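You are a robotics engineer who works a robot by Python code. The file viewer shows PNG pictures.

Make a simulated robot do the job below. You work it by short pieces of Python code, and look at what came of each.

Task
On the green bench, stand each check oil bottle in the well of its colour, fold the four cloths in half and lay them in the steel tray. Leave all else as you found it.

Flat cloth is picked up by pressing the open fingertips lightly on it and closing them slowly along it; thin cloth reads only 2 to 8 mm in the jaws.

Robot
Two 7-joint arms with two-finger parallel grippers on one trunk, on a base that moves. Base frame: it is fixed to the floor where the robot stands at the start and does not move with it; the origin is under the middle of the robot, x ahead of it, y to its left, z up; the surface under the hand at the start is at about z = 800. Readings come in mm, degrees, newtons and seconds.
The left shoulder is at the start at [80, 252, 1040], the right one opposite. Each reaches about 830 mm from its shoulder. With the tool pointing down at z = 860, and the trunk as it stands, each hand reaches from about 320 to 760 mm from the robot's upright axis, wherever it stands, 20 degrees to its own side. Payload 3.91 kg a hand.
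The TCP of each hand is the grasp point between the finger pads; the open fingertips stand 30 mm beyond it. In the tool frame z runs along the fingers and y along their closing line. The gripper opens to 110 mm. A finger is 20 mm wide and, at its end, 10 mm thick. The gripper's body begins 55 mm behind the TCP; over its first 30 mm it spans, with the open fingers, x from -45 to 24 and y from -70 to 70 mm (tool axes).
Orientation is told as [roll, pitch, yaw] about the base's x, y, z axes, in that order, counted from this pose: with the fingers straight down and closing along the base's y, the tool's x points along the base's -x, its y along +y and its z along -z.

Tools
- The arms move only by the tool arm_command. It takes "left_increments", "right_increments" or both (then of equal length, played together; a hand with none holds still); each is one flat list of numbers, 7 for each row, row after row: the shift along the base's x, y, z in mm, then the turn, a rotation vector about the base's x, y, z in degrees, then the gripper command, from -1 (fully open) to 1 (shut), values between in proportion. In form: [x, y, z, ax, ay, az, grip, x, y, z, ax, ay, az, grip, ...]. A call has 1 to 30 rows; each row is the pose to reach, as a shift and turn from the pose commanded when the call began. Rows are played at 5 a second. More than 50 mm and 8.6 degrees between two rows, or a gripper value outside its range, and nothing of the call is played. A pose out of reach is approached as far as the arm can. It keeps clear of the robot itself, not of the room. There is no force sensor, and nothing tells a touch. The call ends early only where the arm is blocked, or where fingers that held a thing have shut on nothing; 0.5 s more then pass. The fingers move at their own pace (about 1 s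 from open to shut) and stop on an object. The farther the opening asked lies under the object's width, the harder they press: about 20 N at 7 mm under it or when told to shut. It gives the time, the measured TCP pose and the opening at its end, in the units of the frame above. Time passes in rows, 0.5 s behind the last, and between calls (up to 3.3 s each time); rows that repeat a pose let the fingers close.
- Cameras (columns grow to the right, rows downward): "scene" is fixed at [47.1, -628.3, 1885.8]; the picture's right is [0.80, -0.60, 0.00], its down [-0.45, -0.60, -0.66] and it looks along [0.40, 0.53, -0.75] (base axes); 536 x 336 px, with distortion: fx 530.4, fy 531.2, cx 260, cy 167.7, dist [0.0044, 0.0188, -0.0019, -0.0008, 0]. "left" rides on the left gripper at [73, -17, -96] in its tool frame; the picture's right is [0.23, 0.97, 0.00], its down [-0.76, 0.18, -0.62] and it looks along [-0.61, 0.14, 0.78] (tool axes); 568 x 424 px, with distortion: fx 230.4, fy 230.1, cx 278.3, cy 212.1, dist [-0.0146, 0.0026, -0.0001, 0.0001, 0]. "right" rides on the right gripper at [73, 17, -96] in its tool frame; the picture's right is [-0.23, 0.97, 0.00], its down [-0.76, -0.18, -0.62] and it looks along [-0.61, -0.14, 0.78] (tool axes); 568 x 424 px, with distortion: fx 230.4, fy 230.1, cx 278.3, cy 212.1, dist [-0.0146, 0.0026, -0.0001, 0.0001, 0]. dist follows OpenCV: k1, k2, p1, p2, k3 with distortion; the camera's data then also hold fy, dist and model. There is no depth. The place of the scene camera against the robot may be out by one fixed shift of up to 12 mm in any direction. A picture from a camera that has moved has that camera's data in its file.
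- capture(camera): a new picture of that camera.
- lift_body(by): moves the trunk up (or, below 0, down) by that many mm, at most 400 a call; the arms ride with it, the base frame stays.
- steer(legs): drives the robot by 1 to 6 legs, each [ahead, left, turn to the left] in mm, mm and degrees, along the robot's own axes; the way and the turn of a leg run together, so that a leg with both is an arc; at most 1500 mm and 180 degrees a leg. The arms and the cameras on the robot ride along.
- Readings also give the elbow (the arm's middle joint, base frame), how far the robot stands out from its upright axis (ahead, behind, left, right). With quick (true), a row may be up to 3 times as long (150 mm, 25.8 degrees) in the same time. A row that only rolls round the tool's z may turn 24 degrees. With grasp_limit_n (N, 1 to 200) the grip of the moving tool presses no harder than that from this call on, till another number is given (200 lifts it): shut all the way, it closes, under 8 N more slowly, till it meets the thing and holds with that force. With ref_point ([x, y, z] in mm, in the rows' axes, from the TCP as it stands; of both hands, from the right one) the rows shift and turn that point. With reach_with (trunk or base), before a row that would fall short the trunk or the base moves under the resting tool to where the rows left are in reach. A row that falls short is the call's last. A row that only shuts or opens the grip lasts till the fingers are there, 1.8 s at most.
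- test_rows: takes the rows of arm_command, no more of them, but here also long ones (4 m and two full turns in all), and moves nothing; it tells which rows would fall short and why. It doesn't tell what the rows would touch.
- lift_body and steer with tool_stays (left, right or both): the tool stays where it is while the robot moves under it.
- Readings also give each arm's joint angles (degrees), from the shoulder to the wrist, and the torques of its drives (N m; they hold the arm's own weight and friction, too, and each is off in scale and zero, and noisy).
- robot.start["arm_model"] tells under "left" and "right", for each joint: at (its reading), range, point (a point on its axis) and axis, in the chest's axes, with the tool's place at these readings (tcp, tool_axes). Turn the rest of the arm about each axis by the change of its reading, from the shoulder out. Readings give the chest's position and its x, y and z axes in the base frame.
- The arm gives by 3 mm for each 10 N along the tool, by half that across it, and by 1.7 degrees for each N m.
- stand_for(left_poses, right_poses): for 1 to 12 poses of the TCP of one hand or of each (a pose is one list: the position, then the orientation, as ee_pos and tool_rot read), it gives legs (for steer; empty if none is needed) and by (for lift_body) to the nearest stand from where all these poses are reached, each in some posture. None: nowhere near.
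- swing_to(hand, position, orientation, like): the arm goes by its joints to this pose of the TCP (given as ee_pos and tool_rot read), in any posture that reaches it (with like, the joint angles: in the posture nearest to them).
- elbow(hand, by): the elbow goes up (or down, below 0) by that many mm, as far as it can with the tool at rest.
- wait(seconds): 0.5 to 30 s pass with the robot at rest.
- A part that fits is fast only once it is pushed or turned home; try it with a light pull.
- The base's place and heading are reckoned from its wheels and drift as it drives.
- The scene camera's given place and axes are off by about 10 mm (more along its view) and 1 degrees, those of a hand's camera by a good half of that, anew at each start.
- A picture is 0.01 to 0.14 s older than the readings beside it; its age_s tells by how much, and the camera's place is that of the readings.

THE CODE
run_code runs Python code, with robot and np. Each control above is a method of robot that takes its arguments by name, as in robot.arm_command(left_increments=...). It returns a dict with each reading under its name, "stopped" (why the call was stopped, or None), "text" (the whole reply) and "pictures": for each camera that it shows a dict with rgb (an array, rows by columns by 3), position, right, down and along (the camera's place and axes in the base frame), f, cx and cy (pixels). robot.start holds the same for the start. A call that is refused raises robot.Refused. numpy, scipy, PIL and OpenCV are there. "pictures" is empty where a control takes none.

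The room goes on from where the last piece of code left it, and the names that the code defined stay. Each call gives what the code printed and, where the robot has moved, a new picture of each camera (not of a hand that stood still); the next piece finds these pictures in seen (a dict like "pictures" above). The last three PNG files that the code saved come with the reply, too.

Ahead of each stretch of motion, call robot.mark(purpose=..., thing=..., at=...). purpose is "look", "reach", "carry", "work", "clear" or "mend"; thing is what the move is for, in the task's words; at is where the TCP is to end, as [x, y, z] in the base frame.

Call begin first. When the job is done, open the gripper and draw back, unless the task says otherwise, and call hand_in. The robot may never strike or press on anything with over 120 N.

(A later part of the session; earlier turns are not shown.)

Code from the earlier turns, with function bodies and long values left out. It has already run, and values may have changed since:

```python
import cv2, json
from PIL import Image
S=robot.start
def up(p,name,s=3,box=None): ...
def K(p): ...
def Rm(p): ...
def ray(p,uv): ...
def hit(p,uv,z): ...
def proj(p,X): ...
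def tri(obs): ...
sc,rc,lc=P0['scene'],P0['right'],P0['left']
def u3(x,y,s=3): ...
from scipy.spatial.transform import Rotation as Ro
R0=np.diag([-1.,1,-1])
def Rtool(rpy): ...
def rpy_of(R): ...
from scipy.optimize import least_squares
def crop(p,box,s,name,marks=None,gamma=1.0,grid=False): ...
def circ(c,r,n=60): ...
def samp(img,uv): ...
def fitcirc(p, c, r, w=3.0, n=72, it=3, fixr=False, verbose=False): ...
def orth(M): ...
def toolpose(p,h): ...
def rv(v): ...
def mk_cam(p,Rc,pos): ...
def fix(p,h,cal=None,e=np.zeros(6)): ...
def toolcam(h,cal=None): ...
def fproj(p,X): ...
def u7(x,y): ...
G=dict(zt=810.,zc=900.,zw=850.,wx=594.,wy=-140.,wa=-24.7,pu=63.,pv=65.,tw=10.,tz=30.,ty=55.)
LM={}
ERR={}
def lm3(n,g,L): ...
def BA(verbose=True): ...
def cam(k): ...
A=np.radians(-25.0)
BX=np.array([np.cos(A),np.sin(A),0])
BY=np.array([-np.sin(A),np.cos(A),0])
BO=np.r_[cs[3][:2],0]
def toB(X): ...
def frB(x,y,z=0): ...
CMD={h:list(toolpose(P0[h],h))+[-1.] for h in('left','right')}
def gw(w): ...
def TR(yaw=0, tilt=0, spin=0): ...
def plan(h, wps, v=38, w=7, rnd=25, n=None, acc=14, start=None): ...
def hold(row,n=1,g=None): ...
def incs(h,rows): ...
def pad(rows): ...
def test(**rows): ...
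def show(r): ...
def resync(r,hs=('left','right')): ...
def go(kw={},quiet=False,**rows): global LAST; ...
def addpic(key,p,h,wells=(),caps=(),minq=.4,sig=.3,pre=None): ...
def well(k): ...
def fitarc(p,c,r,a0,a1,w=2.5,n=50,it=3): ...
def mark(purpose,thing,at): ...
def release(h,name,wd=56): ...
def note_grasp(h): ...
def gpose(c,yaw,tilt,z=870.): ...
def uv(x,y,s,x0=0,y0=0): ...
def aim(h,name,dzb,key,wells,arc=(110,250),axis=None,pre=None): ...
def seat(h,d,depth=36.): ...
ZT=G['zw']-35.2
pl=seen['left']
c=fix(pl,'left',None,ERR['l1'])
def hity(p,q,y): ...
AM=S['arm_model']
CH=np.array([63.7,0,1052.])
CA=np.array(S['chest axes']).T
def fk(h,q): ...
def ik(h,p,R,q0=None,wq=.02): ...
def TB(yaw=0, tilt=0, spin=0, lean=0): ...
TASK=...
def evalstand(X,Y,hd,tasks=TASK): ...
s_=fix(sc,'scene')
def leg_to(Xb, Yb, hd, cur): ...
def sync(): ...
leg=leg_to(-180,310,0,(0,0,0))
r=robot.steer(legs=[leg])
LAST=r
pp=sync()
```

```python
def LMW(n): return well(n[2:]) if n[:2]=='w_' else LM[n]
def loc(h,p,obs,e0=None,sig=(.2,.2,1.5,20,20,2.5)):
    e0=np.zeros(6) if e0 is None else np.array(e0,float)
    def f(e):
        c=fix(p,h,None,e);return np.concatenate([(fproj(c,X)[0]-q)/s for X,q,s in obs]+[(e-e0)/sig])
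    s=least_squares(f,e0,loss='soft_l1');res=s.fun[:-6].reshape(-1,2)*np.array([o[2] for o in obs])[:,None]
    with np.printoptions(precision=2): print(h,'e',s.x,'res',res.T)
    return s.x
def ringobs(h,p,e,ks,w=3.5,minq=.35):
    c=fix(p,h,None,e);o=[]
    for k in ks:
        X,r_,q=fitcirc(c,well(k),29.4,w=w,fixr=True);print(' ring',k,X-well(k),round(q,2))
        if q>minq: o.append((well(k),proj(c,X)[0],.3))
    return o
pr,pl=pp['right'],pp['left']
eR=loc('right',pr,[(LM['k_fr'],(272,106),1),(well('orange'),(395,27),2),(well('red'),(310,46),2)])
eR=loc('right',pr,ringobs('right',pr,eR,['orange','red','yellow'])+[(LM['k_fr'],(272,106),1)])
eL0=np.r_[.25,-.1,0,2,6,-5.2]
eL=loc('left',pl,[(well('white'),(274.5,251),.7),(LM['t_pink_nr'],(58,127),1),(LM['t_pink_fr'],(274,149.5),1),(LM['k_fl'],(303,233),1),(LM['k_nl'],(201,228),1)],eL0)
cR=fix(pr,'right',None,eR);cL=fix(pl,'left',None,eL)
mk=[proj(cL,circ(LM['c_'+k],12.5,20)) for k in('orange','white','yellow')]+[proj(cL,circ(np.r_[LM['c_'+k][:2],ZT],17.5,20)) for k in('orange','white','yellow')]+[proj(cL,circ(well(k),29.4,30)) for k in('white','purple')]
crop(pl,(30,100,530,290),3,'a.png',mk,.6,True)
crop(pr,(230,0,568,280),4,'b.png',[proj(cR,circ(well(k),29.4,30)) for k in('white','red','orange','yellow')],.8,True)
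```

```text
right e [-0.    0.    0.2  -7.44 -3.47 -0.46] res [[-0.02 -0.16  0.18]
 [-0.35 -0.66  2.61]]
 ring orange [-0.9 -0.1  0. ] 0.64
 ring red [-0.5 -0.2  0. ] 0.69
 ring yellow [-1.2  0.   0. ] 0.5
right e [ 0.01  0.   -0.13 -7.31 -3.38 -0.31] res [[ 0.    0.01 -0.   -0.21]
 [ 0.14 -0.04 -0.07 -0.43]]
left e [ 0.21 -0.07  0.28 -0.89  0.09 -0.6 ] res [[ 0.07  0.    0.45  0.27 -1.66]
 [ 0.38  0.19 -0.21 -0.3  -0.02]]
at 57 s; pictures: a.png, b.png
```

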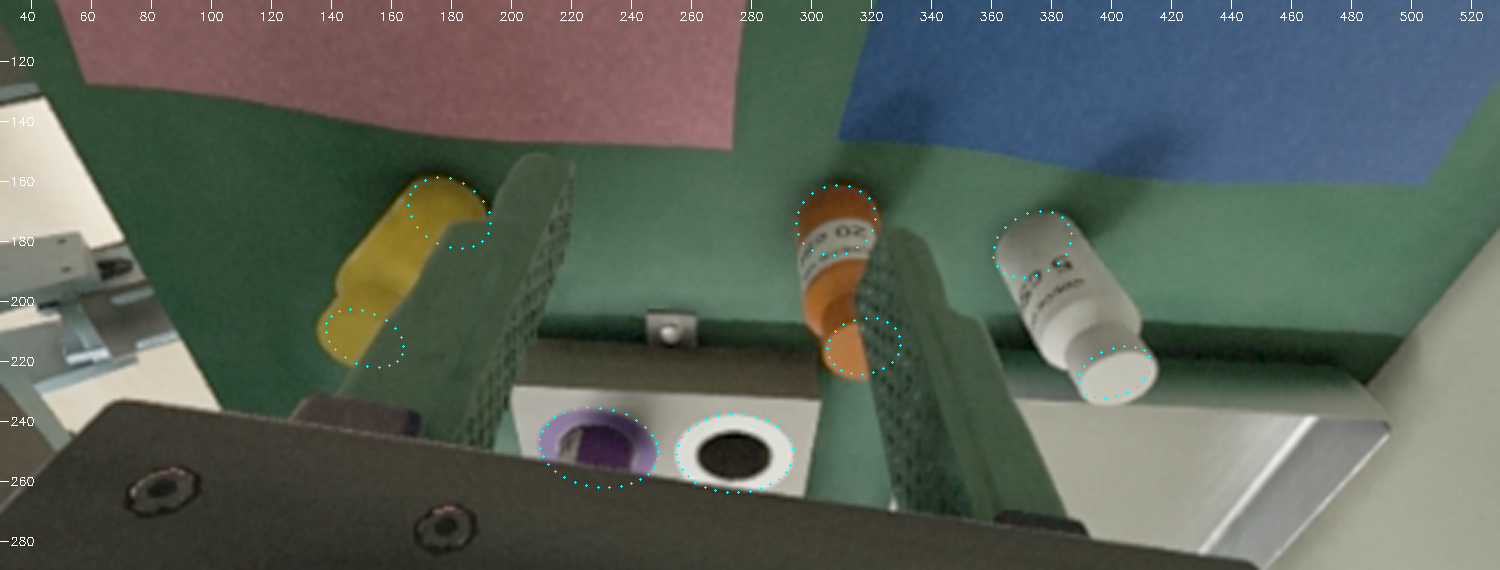

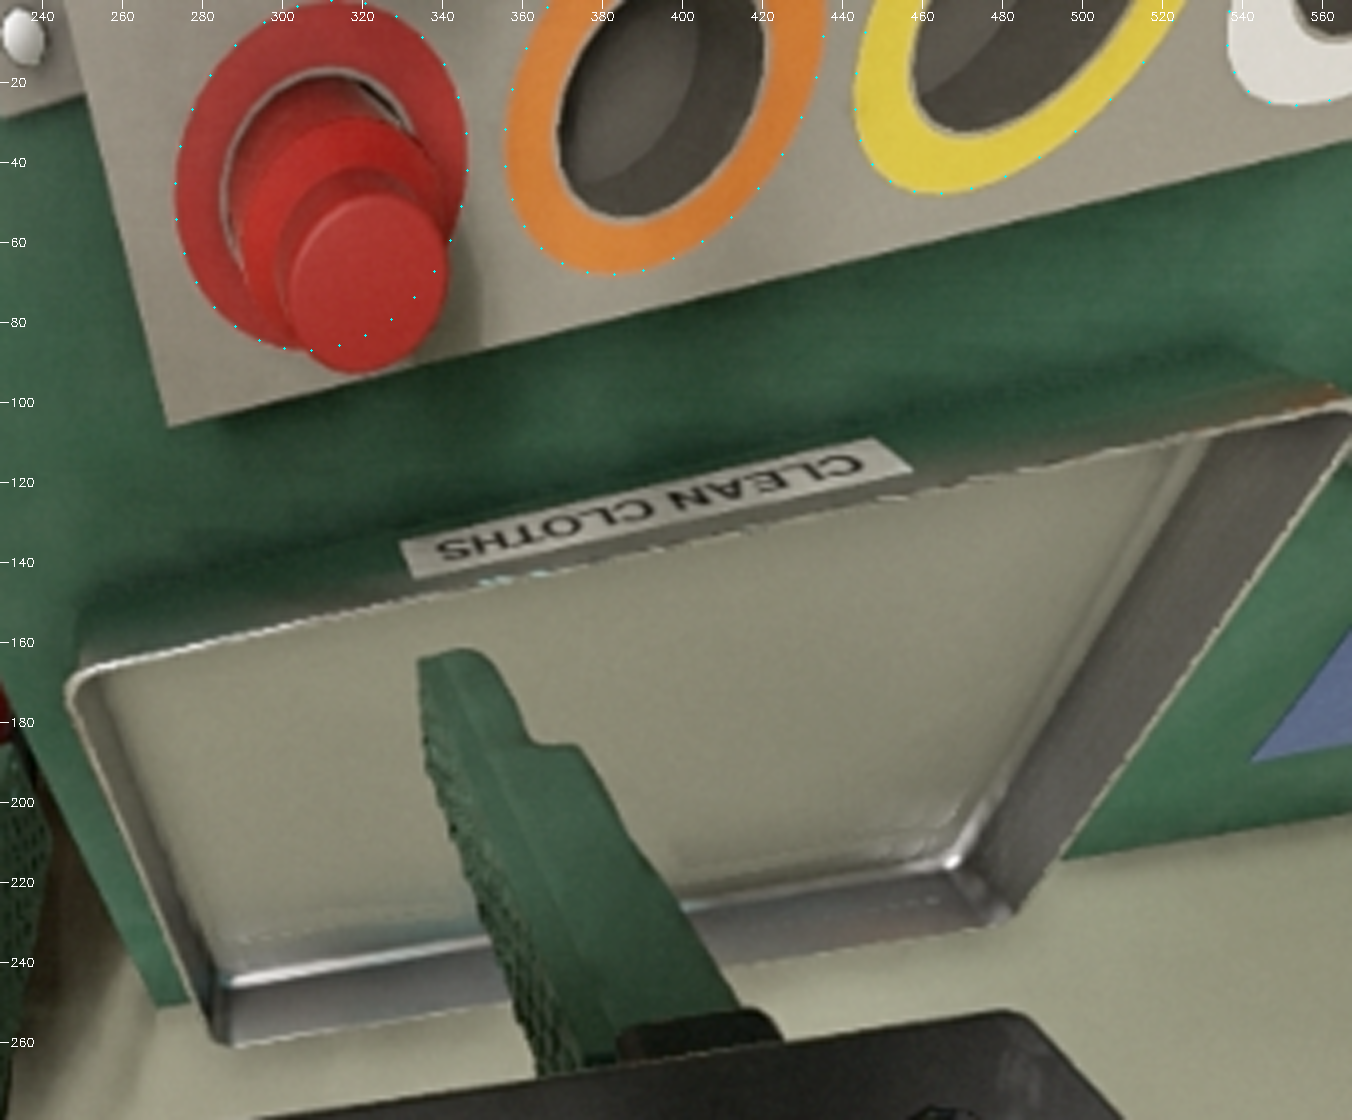

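```python
AD=np.degrees(A);RB=rv([0,0,AD])
OFF={'right':eR[3:].copy(),'left':np.array([-2.,1.5,-3.])}
def WB(h,x,y,z): return frB(x,y,z)-OFF[h]
g,R,off=gpose(LM['c_orange'],AD+35,12,868);g=g-OFF['right']
rr=plan('right',[(g+[-4,-25,98],R,gw(62)),(g+[0,0,66],R,gw(62))],v=44)
ll=plan('left',[(WB('left',190,665,985),RB@TB(0,0,-90),gw(62))],n=len(rr)-3)
print(len(rr),test(right=rr,left=ll))
mark('reach','orange check oil bottle',g)
r=go(right=rr,left=ll)
pr=robot.capture(camera='right')['pictures']['right']
eR=loc('right',pr,ringobs('right',pr,eR,['white','yellow','purple','orange']),eR,(.15,.15,.4,3,3,1.5))
c=fix(pr,'right',None,eR);mk=[proj(c,circ(well(k),29.4,30)) for k in('white','purple','yellow')]
CAP={}
for k in('orange','white'):
    X,r_,q=fitcirc(c,LM['c_'+k],12.5,w=3.5);CAP[k]=X;print(k,X,X-LM['c_'+k],r_,q)
    mk+=[proj(c,circ(X,12.5,30)),proj(c,circ(np.r_[X[:2],ZT],17.5,30))]
crop(pr,(0,0,450,290),3,'a.png',mk,.7,True)
```

```text
12 every row is in reach
t 60.1 stopped None base [321.7, 198.4, -24.6] chest [379.4, 170.0, 1052.0]
  left [800.4, 353.5, 986.7] [-0.1, 0.1, -115.1] w 61.9 cmd [802.7 353.4 988. ] elbow [730.0, 631.9, 1066.0] q [131.5, 74.9, -71.1, 128.4, 109.0, -109.4, -33.6] tq [9.71, -1.42, 6.86, -1.93, -0.03, 0.07, -0.06]
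  right [825.8, 99.0, 934.4] [0.2, -12.0, 9.9] w 61.7 cmd [827.7  98.  934.3] elbow [609.9, -157.1, 1075.1] q [128.7, -3.4, -82.3, 80.6, -95.1, 90.2, -130.3] tq [17.79, 1.21, 8.48, 1.62, -0.05, -0.31, -0.01]
 ring white [-2.6  1.8  0. ] 0.5
 ring yellow [-2.5  2.2  0. ] 0.1
Traceback (most recent call last):
  File "code33", line 12, in <module>
    eR=loc('right',pr,ringobs('right',pr,eR,['white','yellow','purple','orange']),eR,(.15,.15,.4,3,3,1.5))
                      ~~~~~~~^^^^^^^^^^^^^^^^^^^^^^^^^^^^^^^^^^^^^^^^^^^^^^^^^^^^
  File "code32", line 13, in ringobs
    X,r_,q=fitcirc(c,well(k),29.4,w=w,fixr=True);print(' ring',k,X-well(k),round(q,2))
           ~~~~~~~^^^^^^^^^^^^^^^^^^^^^^^^^^^^^^
  File "code5", line 38, in fitcirc
    s=least_squares(f,[c[0],c[1],r],loss='cauchy',f_scale=.3)
  File "code5", line 37, in <lambda>
    f=lambda x:np.hypot(pts[:,0]-x[0],pts[:,1]-x[1])-(r if fixr else x[2])
                        ~~~^^^^^
IndexError: too many indices for array: array is 1-dimensional, but 2 were indexed
at 60 s; pictures: scene, right, left
```

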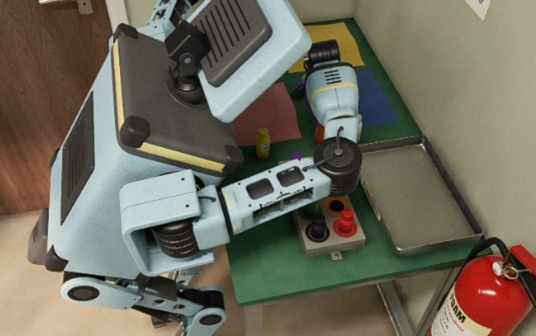

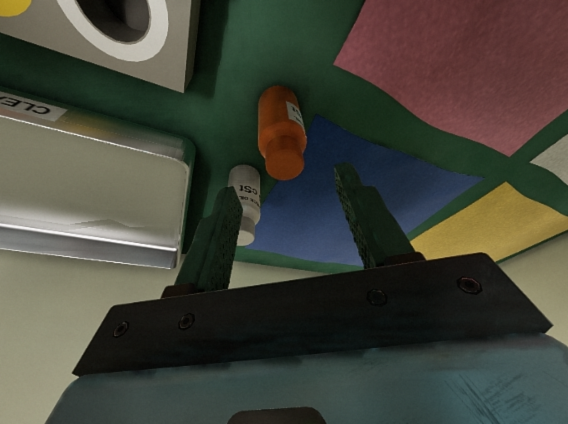

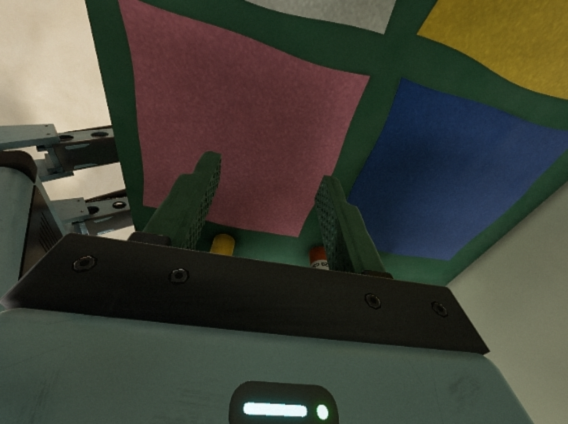

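```python
plPink=seen['left']
ob=[(LM['k_fl'],(184,92),.7),(LM['t_pink_fr'],(333.5,64.5),.8),(LM['t_pink_fl'],(509.5,156.5),1),(LM['t_blue_nl'],(484,178.5),1),(LM['t_yel_nr'],(505,181),1)]
eR=loc('right',pr,ob,eR,(.15,.15,.4,4,4,1.5))
eR=loc('right',pr,ob+ringobs('right',pr,eR,['white']),eR,(.15,.15,.4,4,4,1.5))
c=fix(pr,'right',None,eR);mk=[proj(c,circ(well(k),29.4,30)) for k in('white',)]+[proj(c,o[0]) for o in ob]
CAP={}
for k in('orange',):
    X,r_,q=fitcirc(c,LM['c_'+k],12.5,w=3.5);CAP[k]=X;print(k,X,X-LM['c_'+k],r_,q)
    mk+=[proj(c,circ(X,12.5,30)),proj(c,circ(np.r_[X[:2],ZT],17.5,30))]
    print(fitarc(c,np.r_[X[:2],ZT],17.5,120,260))
Xw,q=fitarc(c,np.r_[LM['c_white'][:2],ZT],17.5,120,240,w=4);print(Xw,q,LM['c_white']);mk+=[proj(c,circ(Xw,17.5,30)),proj(c,circ(Xw+[0,0,88.6],12.5,30))]
crop(pr,(40,0,540,280),3,'a.png',mk,.6,True)
```

```text
right e [-0.04  0.02 -0.13 -3.82 -5.69 -0.45] res [[-0.15  0.46 -0.62 -1.34  1.27]
 [ 0.19 -0.07 -0.4  -0.7   0.69]]
 ring white [ 0.9 -0.5  0. ] 0.5
right e [-0.08  0.01 -0.32 -4.38 -5.36 -0.39] res [[-0.22 -0.02 -0.32 -1.04  1.69  0.04]
 [ 1.29  0.48 -0.59 -0.85  0.49 -0.1 ]]
orange [824.2  95.  886.8] [ 0.1 -0.3  0. ] 12.92679711623922 0.8472222222222222
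(array([824.1,  94.6, 798.5]), np.float64(0.8))
[904.6  49.1 798.5] 0.94 [904.5  50.6 886.8]
at 60 s; pictures: a.png
```

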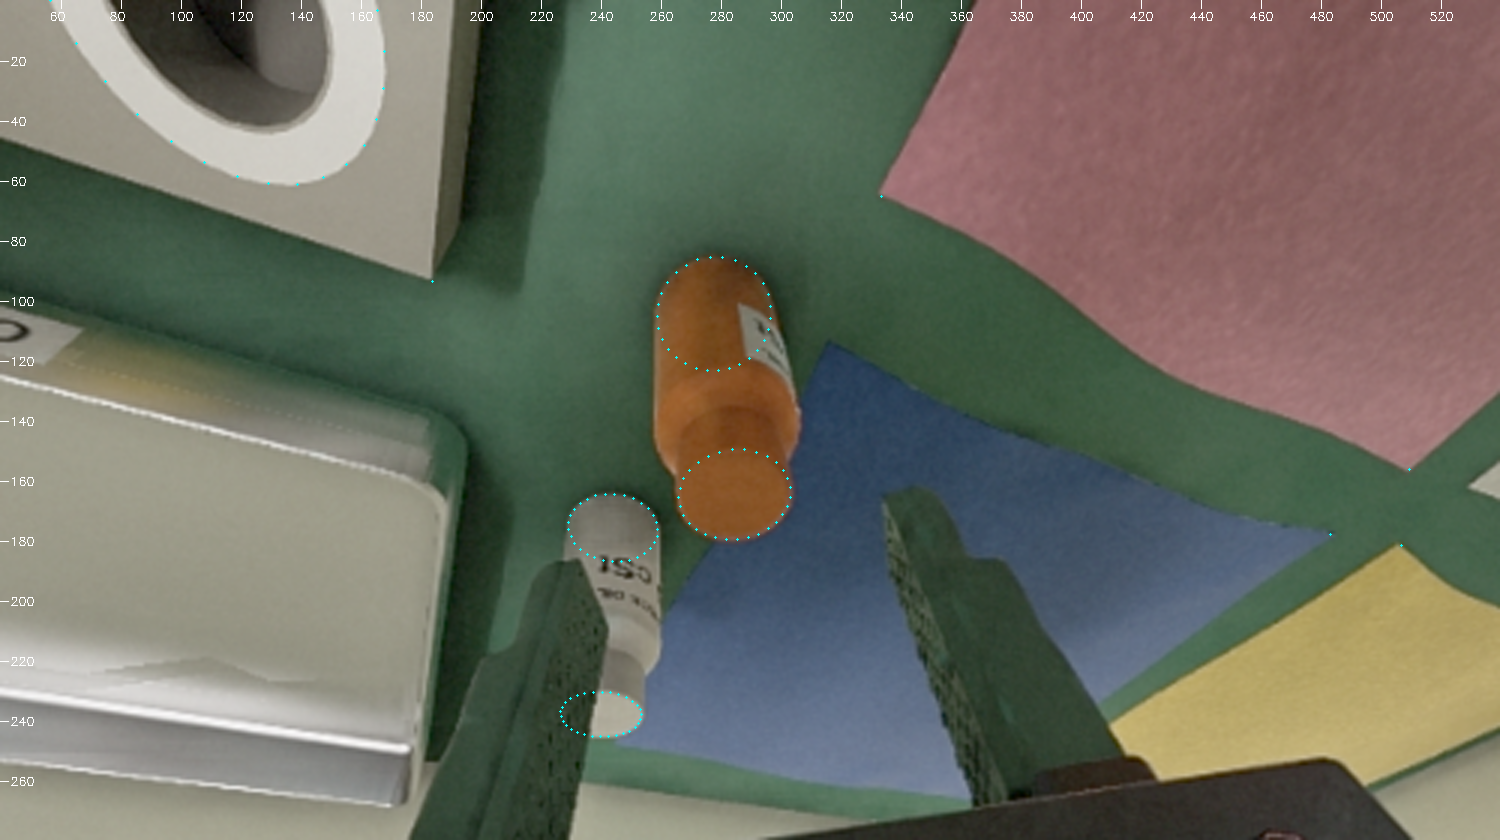

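```python
CAP['white']=Xw.copy();OFF['right']=eR[3:].copy();E_pick=eR.copy()
def aim2(h,name,dzb,wells,arc,axis,e0):
    p=robot.capture(camera=h)['pictures'][h];e=np.array(e0,float)
    for w_ in(4.5,2.5): e=loc(h,p,ringobs(h,p,e,wells,w=w_),e0,(.15,.15,.4,4,4,1.5))
    c=fix(p,h,None,e);t,R=toolpose(p,h);t=t+e[3:];w=well(name);b0=t+axis+[0,0,-dzb]
    bot,q=fitarc(c,b0,17.5,*arc,w=1.8)
    print('tcp',t,'bot-b0',bot-b0,round(q,2),'well-bot',w-bot,'well-b0',w-b0)
    u=proj(c,w)[0]
    crop(p,(u[0]-70,max(0,u[1]-55),u[0]+70,u[1]+150),6,'a.png',[proj(c,circ(bot,17.5)),proj(c,circ(w,29.4)),proj(c,circ(w,19)),proj(c,circ(b0+[0,0,88.6],12.5))],.7)
    return (2*w-bot-b0)/2,e
g,R,off=gpose(CAP['orange'],AD+35,12,868);g=g-OFF['right']
rows=plan('right',[(g+[0,0,40],R,None),(g,R,None)],v=30,acc=12)
r=go({},True,right=rows+hold(rows[-1],2,1.));print(r['right_gripper_width'])
assert 33<r['right_gripper_width']<36
t,_=note_grasp('right');dzb=t[2]+OFF['right'][2]-ZT
OFF['right']=np.array([-6,-4.2,-.3])
w=well('orange');hv,R,off=gpose(w,AD+35,12,w[2]+6+dzb);hv=hv-OFF['right']
rows=plan('right',[(g+[0,0,58],None,None),(WB('right',288,350,hv[2]+18),None,None),(hv+[0,0,16],None,None),(hv,None,None)],rnd=17,v=30,acc=8)
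print(len(rows),test(right=rows))
mark('carry','orange check oil bottle',hv-[0,0,36]);r=go(right=rows)
d,eW=aim2('right','orange',dzb,['orange','yellow','white'],(120,260),off,np.r_[0,0,-.2,OFF['right']])
```

```text
34.9
15 every row is in reach
t 65.6 stopped None base [321.7, 198.4, -24.6] chest [379.3, 170.0, 1053.1]
  left [800.4, 353.3, 986.9] [-0.1, 0.1, -115.1] w 61.9 cmd [802.7 353.4 988. ] elbow [730.2, 633.2, 1068.0] q [131.3, 74.9, -71.2, 128.4, 108.9, -109.2, -33.7] tq [10.19, -1.79, 7.42, -1.79, 0.1, 0.01, -0.02]
  right [685.2, -109.8, 910.4] [0.2, -12.0, 9.9] w 34.9 cmd [ 686.9 -110.5  909.5] elbow [456.0, -356.1, 1051.1] q [124.3, 40.9, -80.9, 121.9, -92.9, 89.5, -133.4] tq [15.76, 0.26, 8.24, 1.07, -0.08, -0.29, -0.07]
 ring orange [ 0.3 -0.   0. ] 0.75
 ring yellow [0.2 0.2 0. ] 0.78
 ring white [0.3 0.3 0. ] 0.83
right e [ 0.    0.   -0.26 -6.   -4.2  -0.65] res [[ 0.04 -0.07  0.02]
 [-0.04  0.07 -0.03]]
 ring orange [ 0.1 -0.   0. ] 0.76
 ring yellow [0. 0. 0.] 0.79
 ring white [ 0.1 -0.   0. ] 0.88
right e [-0.    0.   -0.27 -6.1  -4.19 -0.61] res [[ 0.03 -0.04  0.  ]
 [-0.03  0.05 -0.02]]
tcp [ 679.4 -114.9  909.2] bot-b0 [ 0.6 -0.1  0. ] 0.94 well-bot [ 0.8  0.3 -6.1] well-b0 [ 1.4  0.2 -6.1]
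at 66 s; pictures: scene, right, a.png
```

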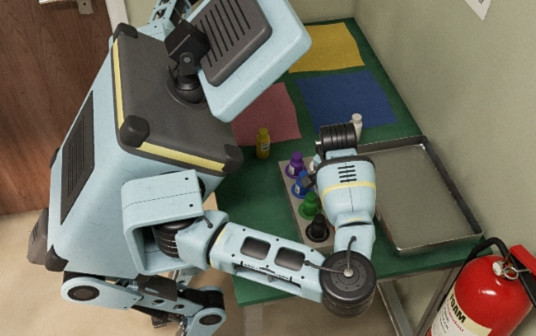

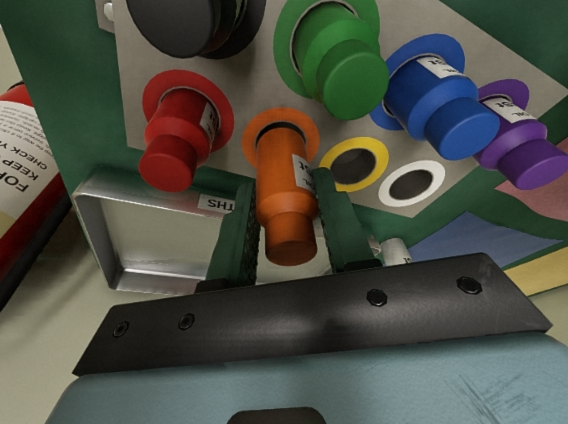

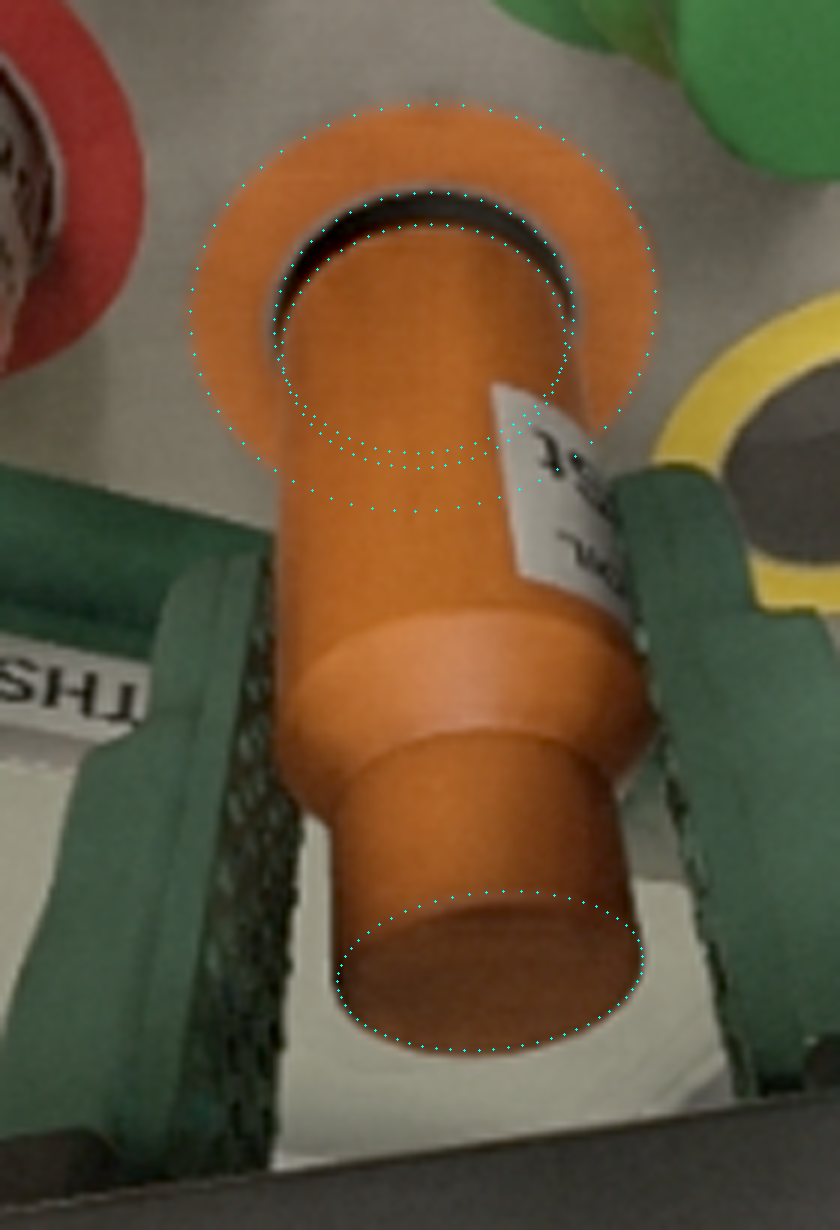

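```python
seat('right',d,36.1)
release('right','orange',50)
OFF['right']=np.array([-4.2,-4.6,-.4])
g,R,off=gpose(LM['c_yellow'],AD+42,12,868);g=g-OFF['right'];p0=CMD['right'][0].copy()
mark('reach','yellow check oil bottle',g)
rows=plan('right',[(p0+[0,0,82],None,gw(50)),(g+[0,0,84],R,gw(62)),(g,None,None)],v=42,rnd=20)
print(len(rows),test(right=rows))
r=go(right=rows+hold(rows[-1],2,1.))
```

```text
sunk 35.6 of 36.1 [686.6, -109.1, 874.8] 34.9
14 every row is in reach
t 72.6 stopped None base [321.7, 198.4, -24.6] chest [379.4, 170.1, 1052.4]
  left [800.4, 353.4, 987.0] [-0.1, 0.1, -115.1] w 61.9 cmd [802.7 353.4 988. ] elbow [729.1, 633.0, 1068.9] q [132.9, 75.0, -72.7, 128.4, 109.1, -108.9, -33.8] tq [9.79, -1.58, 7.47, -2.08, 0.02, 0.01, -0.01]
  right [666.3, 165.6, 869.2] [0.0, -12.0, 17.3] w 34.7 cmd [667.9 164.1 868.4] elbow [611.9, -154.0, 1059.9] q [126.7, -3.9, -89.7, 113.0, -98.6, 85.8, -104.2] tq [14.58, 0.82, 8.43, 1.13, -0.04, -0.18, -0.06]
at 73 s; pictures: scene, right
```

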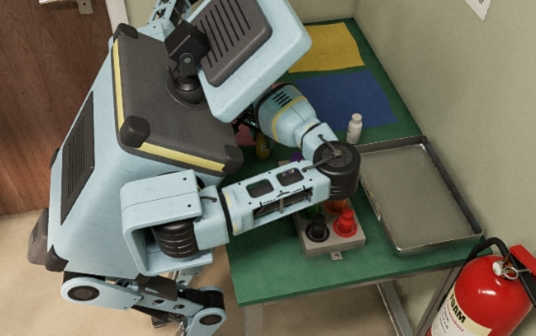

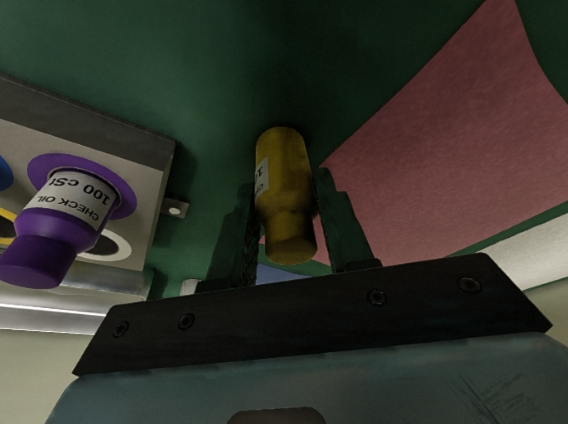

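```python
t,_=note_grasp('right');dzb=t[2]+OFF['right'][2]-ZT
OFF['right']=np.array([-6.3,-4.5,-.5])
w=well('yellow');hv,R,off=gpose(w,AD+35,12,w[2]+6+dzb);hv=hv-OFF['right']
rows=plan('right',[(g+[0,0,58],None,None),(WB('right',282,395,hv[2]+18),R,None),(hv+[0,0,16],None,None),(hv,None,None)],rnd=17,v=30,acc=8)
print(len(rows),test(right=rows))
mark('carry','yellow check oil bottle',hv-[0,0,36]);r=go(right=rows)
d,eW=aim2('right','yellow',dzb,['orange','yellow','white'],(120,260),off,eW)
```

```text
16 every row is in reach
t 76.1 stopped None base [321.7, 198.4, -24.6] chest [379.4, 169.9, 1051.6]
  left [800.4, 353.4, 986.9] [-0.1, 0.1, -115.1] w 61.9 cmd [802.7 353.4 988. ] elbow [729.1, 633.0, 1068.1] q [133.0, 75.0, -72.7, 128.3, 109.2, -109.0, -33.7] tq [9.6, -1.52, 6.89, -1.41, 0.07, 0.05, -0.04]
  right [713.6, -48.7, 910.8] [-0.1, -12.0, 10.1] w 34.7 cmd [715.2 -50.3 910.3] elbow [511.0, -316.0, 1067.0] q [127.9, 29.1, -84.7, 116.6, -92.9, 87.8, -126.8] tq [16.44, 0.62, 8.56, 1.17, -0.09, -0.29, -0.06]
 ring orange [-0.6  0.4  0. ] 0.76
 ring yellow [-0.7  0.3  0. ] 0.78
 ring white [-0.7  0.4  0. ] 0.78
right e [-0.01  0.   -0.32 -5.4  -4.54 -0.6 ] res [[-0.03  0.09 -0.05]
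 [ 0.01 -0.    0.  ]]
 ring orange [0. 0. 0.] 0.79
 ring yellow [ 0.  -0.1  0. ] 0.79
 ring white [0. 0. 0.] 0.78
right e [-0.01  0.   -0.32 -5.42 -4.53 -0.6 ] res [[-0.03  0.07 -0.05]
 [ 0.   -0.    0.  ]]
tcp [708.3 -54.  909.8] bot-b0 [ 0.2 -0.9  0. ] 0.88 well-bot [ 0.4  0.1 -6. ] well-b0 [ 0.6 -0.8 -6. ]
at 76 s; pictures: scene, right, a.png
```

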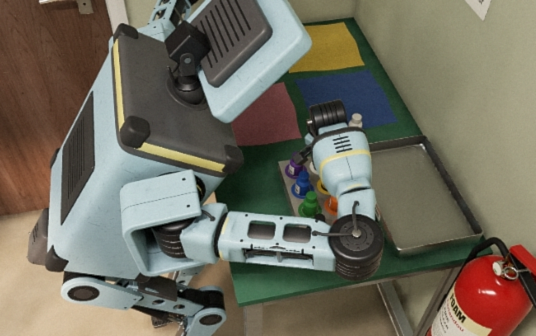

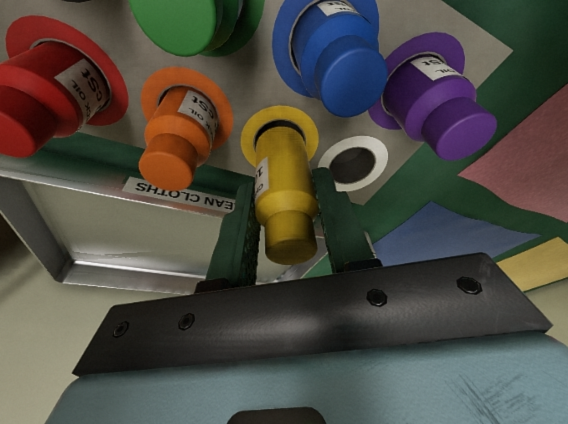

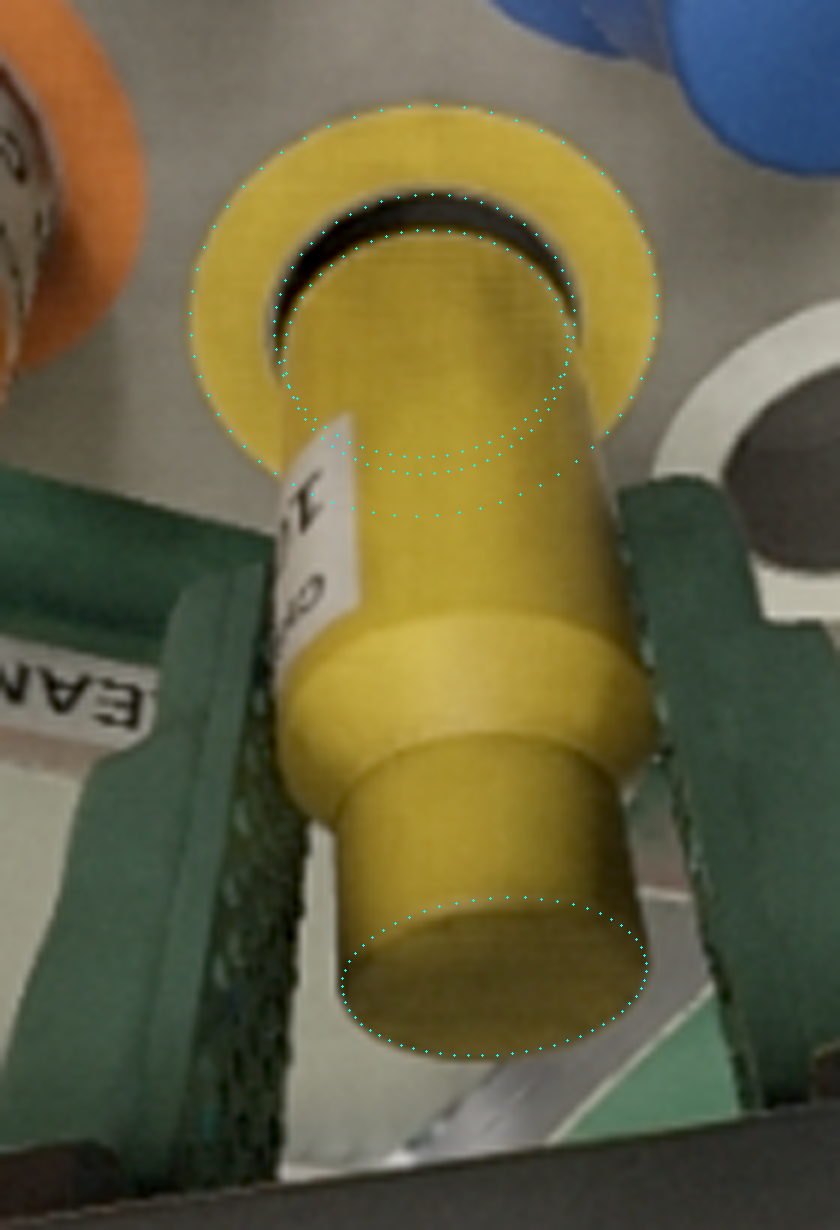

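```python
seat('right',d*[1,.5,1],36.0)
release('right','yellow',50)
OFF['right']=np.array([-4.6,-5.9,-.4])
g,R,off=gpose(CAP['white'],AD+35,12,868);g=g-OFF['right'];p0=CMD['right'][0].copy()
mark('reach','white check oil bottle',g)
rows=plan('right',[(p0+[0,0,82],None,gw(50)),(g+[0,0,80],R,gw(60)),(g,None,None)],v=42,rnd=20)
tt=test(right=rows);print(len(rows),tt);assert 'every row' in tt
r=go(right=rows+hold(rows[-1],2,1.))
```

```text
sunk 35.9 of 36.0 [714.5, -49.0, 874.9] 34.7
13 every row is in reach
t 82.4 stopped None base [321.7, 198.4, -24.6] chest [379.3, 170.0, 1051.8]
  left [800.3, 353.4, 987.0] [-0.1, 0.1, -115.1] w 61.9 cmd [802.7 353.4 988. ] elbow [729.1, 633.0, 1068.1] q [133.0, 75.0, -72.7, 128.4, 109.2, -109.0, -33.7] tq [9.77, -1.37, 6.99, -1.62, 0.09, 0.07, 0.02]
  right [903.7, 55.7, 869.6] [0.2, -12.0, 10.0] w 34.7 cmd [905.5  54.4 868.4] elbow [617.0, -135.9, 1046.1] q [124.3, -7.3, -88.4, 59.2, -96.3, 81.4, -147.5] tq [19.84, 0.26, 7.26, 1.88, 0.08, -0.21, -0.07]
at 82 s; pictures: scene, right
```

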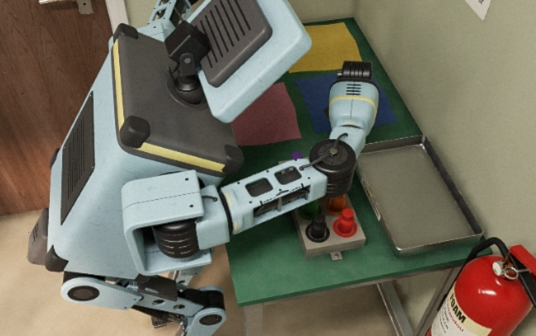

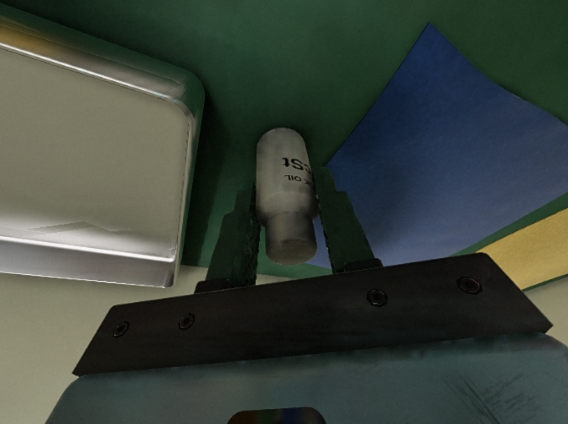

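```python
t,_=note_grasp('right');dzb=t[2]+OFF['right'][2]-ZT
OFF['right']=np.array([-5.6,-4.8,-.5])
w=well('white');hv,R,off=gpose(w,AD+35,12,w[2]+6+dzb);hv=hv-OFF['right']
rows=plan('right',[(g+[-4,0,62],None,None),(WB('right',335,385,hv[2]+20),R,None),(hv+[0,0,16],None,None),(hv,None,None)],rnd=17,v=30,acc=8)
print(len(rows),test(right=rows))
mark('carry','white check oil bottle',hv-[0,0,36]);r=go(right=rows)
d,eW=aim2('right','white',dzb,['orange','yellow','white'],(120,260),off,eW)
```

```text
12 every row is in reach
t 85.3 stopped None base [321.7, 198.4, -24.6] chest [379.4, 170.0, 1051.6]
  left [800.4, 353.4, 987.0] [-0.1, 0.1, -115.1] w 61.9 cmd [802.7 353.4 988. ] elbow [729.1, 633.0, 1068.1] q [133.1, 75.0, -72.7, 128.3, 109.2, -109.0, -33.7] tq [10.02, -1.95, 6.91, -1.39, 0.08, 0.03, -0.03]
  right [740.9, 10.6, 910.5] [-0.1, -11.9, 10.0] w 34.7 cmd [742.5   9.8 910.3] elbow [555.8, -266.8, 1072.0] q [128.7, 17.7, -85.8, 108.9, -93.5, 87.5, -122.9] tq [16.92, 0.61, 8.77, 0.87, -0.14, -0.34, -0.02]
 ring orange [-0.7  0.6  0. ] 0.75
 ring yellow [-0.8  0.4  0. ] 0.76
 ring white [-0.8  0.1  0. ] 0.78
right e [-0.02  0.01 -0.27 -4.93 -4.69 -0.1 ] res [[-0.01 -0.01  0.02]
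 [ 0.01  0.01 -0.01]]
 ring orange [-0.   0.1  0. ] 0.79
 ring yellow [-0.1  0.1  0. ] 0.79
 ring white [-0.1 -0.   0. ] 0.79
right e [-0.02  0.   -0.28 -4.94 -4.69  0.06] res [[-0.   -0.04  0.04]
 [-0.01  0.05 -0.02]]
tcp [736.4   5.2 909.8] bot-b0 [ 1.1 -0.4  0. ] 0.92 well-bot [-0.5  0.2 -5.9] well-b0 [ 0.5 -0.2 -5.9]
at 85 s; pictures: scene, right, a.png
```

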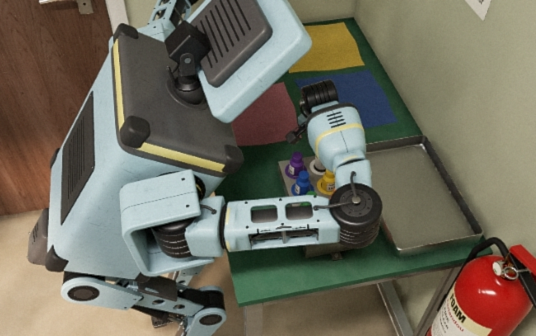

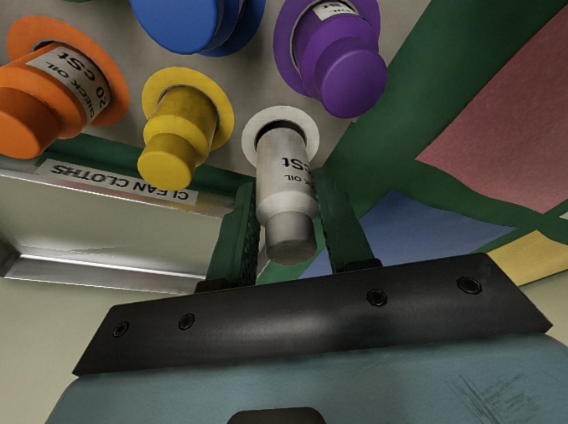

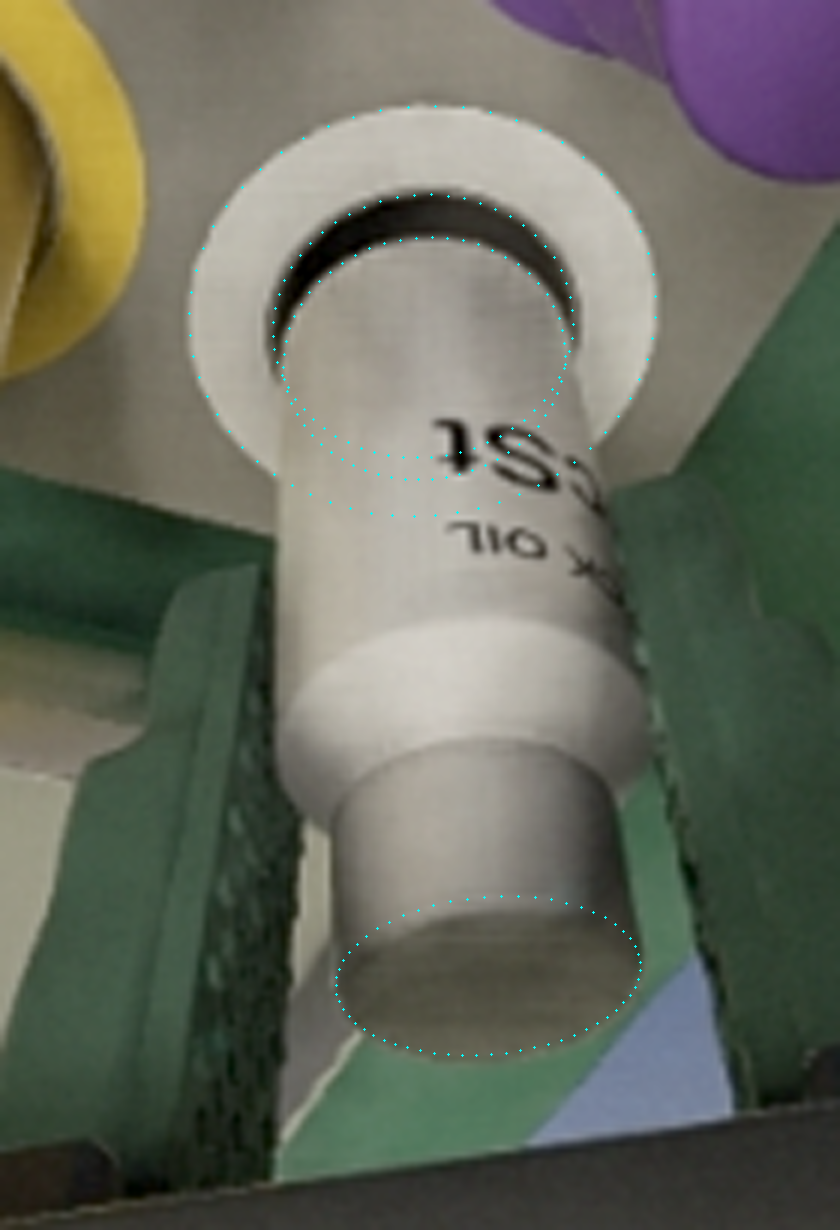

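```python
def top(c,z,xr=(-20,640),yr=(0,1040),s=1.5,name=None,marks=None,gamma=.7,step=50):
    xs=np.arange(xr[1],xr[0],-1/s);ys=np.arange(yr[1],yr[0],-1/s)
    X,Y=np.meshgrid(xs,ys,indexing='ij');W=BO+X[...,None]*BX+Y[...,None]*BY;W[...,2]=z
    Wf=W.reshape(-1,3);q=fproj(c,Wf);q[((Wf-c['position'])@c['along'])<20]=-99
    q=np.clip(q,-99,2000).reshape(*X.shape,2).astype(np.float32)
    im=cv2.remap(c['rgb'],q[...,0],q[...,1],cv2.INTER_CUBIC);im=np.ascontiguousarray((255*(im/255.)**gamma).astype(np.uint8))
    px=lambda x,y:(int(round((yr[1]-y)*s)),int(round((xr[1]-x)*s)))
    for x in range(int(np.ceil(xr[0]/step))*step,int(xr[1]),step):
        cv2.putText(im,str(x),(2,px(x,0)[1]+4),0,.4,(255,255,255),1)
        for y in range(int(np.ceil(yr[0]/step))*step,int(yr[1]),step): cv2.drawMarker(im,px(x,y),(255,255,255),cv2.MARKER_CROSS,5,1)
    for y in range(int(np.ceil(yr[0]/step))*step,int(yr[1]),step): cv2.putText(im,str(y),(px(0,y)[0]-12,12),0,.4,(255,255,255),1)
    for m in marks or []: cv2.circle(im,px(m[0],m[1]),3,(255,0,0),-1)
    if name: Image.fromarray(im).save(name)
    return im
for n in LM:
    if n[0]=='t': print(n,toB(LM[n]))
pl=robot.capture(camera='left')['pictures']['left']
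crop(pl,(80,0,568,290),3,'a.png',None,.6,True)
ob=[(LM['t_pink_fl'],(369.5,76),.7),(LM['t_pink_fr'],(298,236),.7),(LM['t_pink_nr'],(143.5,206),.7),(LM['t_blue_nl'],(401,78),.7),(LM['t_yel_nr'],(417,35),.7)]
eL=loc('left',pl,ob,np.r_[.2,-.1,-.2,-2,1,-3],(.25,.25,.6,6,6,3))
top(fix(pl,'left',None,eL),G['zt'],(-20,620),(400,800),2,'b.png')
# tray rim: right picture after the drive against the first scene picture
for n,a,b in[('nr',(246.5,170),uv(408,776,6,330,120)),('fr',(284,261),uv(917,675,6,330,120)),('fl',(483,229),uv(571,93,6,330,120)),('nl',(569,101),uv(126,162,6,330,120))]:
    X,e_=tri([(cR,a),(cam('s0'),b)]);print(n,toB(X),e_)
```

```text
t_blue_nl [317.5 723.9 799. ]
t_pink_fl [282.8 720.3 799. ]
t_pink_fr [274.2 470.6 799. ]
t_pink_nr [ 21.  482.1 799. ]
t_yel_nr [311.2 763.6 799. ]
t_pink_nl [ 30.1 732.1 799. ]
t_white_fl [ 279.1 1006.3  799. ]
t_white_nr [ 26.9 755.2 799. ]
t_yel_nl [ 323.5 1011.7  799. ]
left e [ 0.08 -0.03  0.02 -3.68  0.23 -0.67] res [[ 0.81  1.1  -0.31 -0.26 -0.59]
 [-0.32  0.39 -0.14  2.18 -0.44]]
nr [382.3  38.  837.5] [np.float64(0.6379225449496683), np.float64(0.6379225449493325)]
fr [594.9  38.2 837.8] [np.float64(0.08438782244057913), np.float64(0.08438782244049362)]
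fl [598.2 374.2 834.2] [np.float64(1.916737473274703), np.float64(1.9167374732747615)]
nl [383.5 372.6 835.2] [np.float64(1.266343796069524), np.float64(1.2663437960695787)]
at 85 s; pictures: a.png, b.png
```

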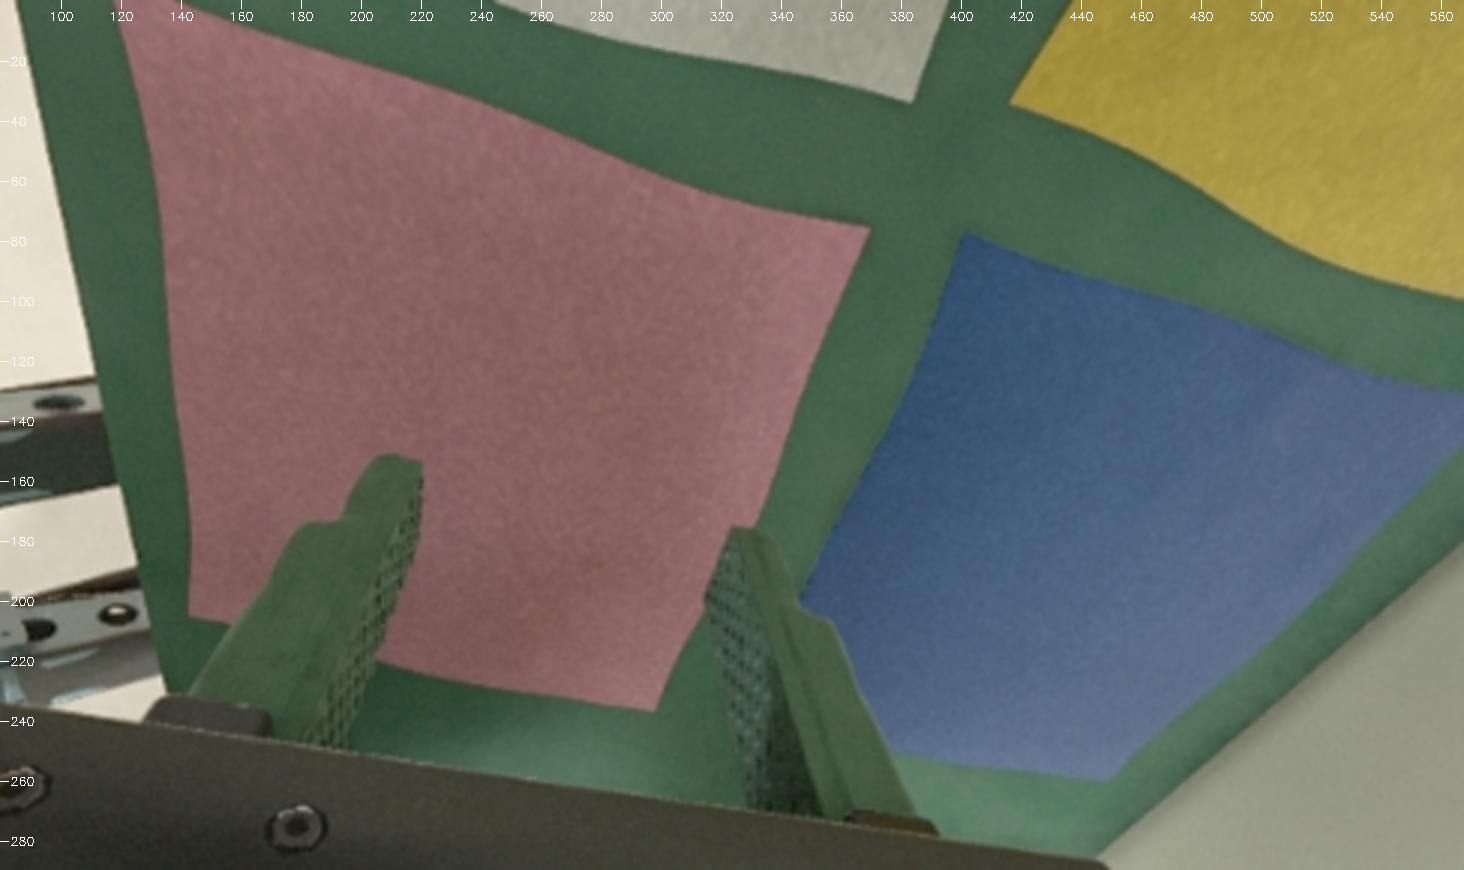

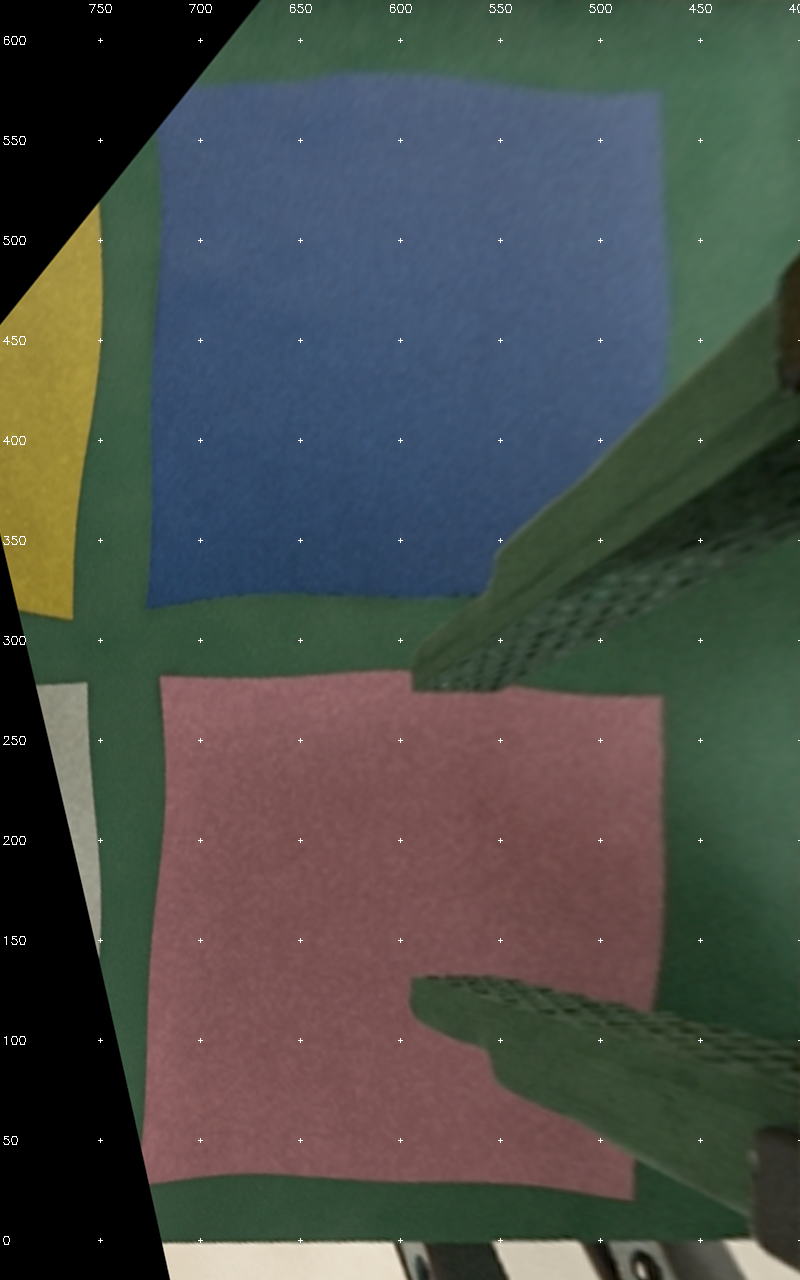

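```python
seat('right',d,35.9)
release('right','white',50)
OFF['right']=np.array([-4.0,-4.8,-.3]);OFF['left']=np.array([-3.5,.3,-1.5])
PR=np.array([148.3,492.]);PL=np.array([155.7,700.]);SP=-92.
p0=CMD['right'][0].copy();Rp=RB@TB(0,0,SP)
rr=plan('right',[(p0+[0,0,78],None,gw(50)),(WB('right',165,470,935),RB@TB(0,0,SP+12),gw(46)),(WB('right',*PR,872),Rp,gw(46))],v=44,w=8.2,rnd=20)
ll=plan('left',[(WB('left',*PL,950),Rp,gw(46)),(WB('left',*PL,872),Rp,gw(46))],n=14)
tt=test(right=rr,left=ll);print(len(rr),tt);assert 'every row' in tt
mark('reach','pink cloth',WB('right',*PR,828))
r=go(right=rr,left=ll)
```

```text
sunk 34.8 of 35.9 [741.0, 10.6, 875.7] 34.7
21 right hand would fall short: row 18, 19, 20, 21 (row 18: the arm would meet the robot's body; short by 16.0 mm and 7.0 degrees; the last pose is in reach with the trunk moved by 50.0 mm; with reach_with the robot looks for a place from which the rows are in reach)
Traceback (most recent call last):
  File "code41", line 9, in <module>
    tt=test(right=rr,left=ll);print(len(rr),tt);assert 'every row' in tt
                                                       ^^^^^^^^^^^^^^^^^
AssertionError
at 88 s; pictures: scene, right
```

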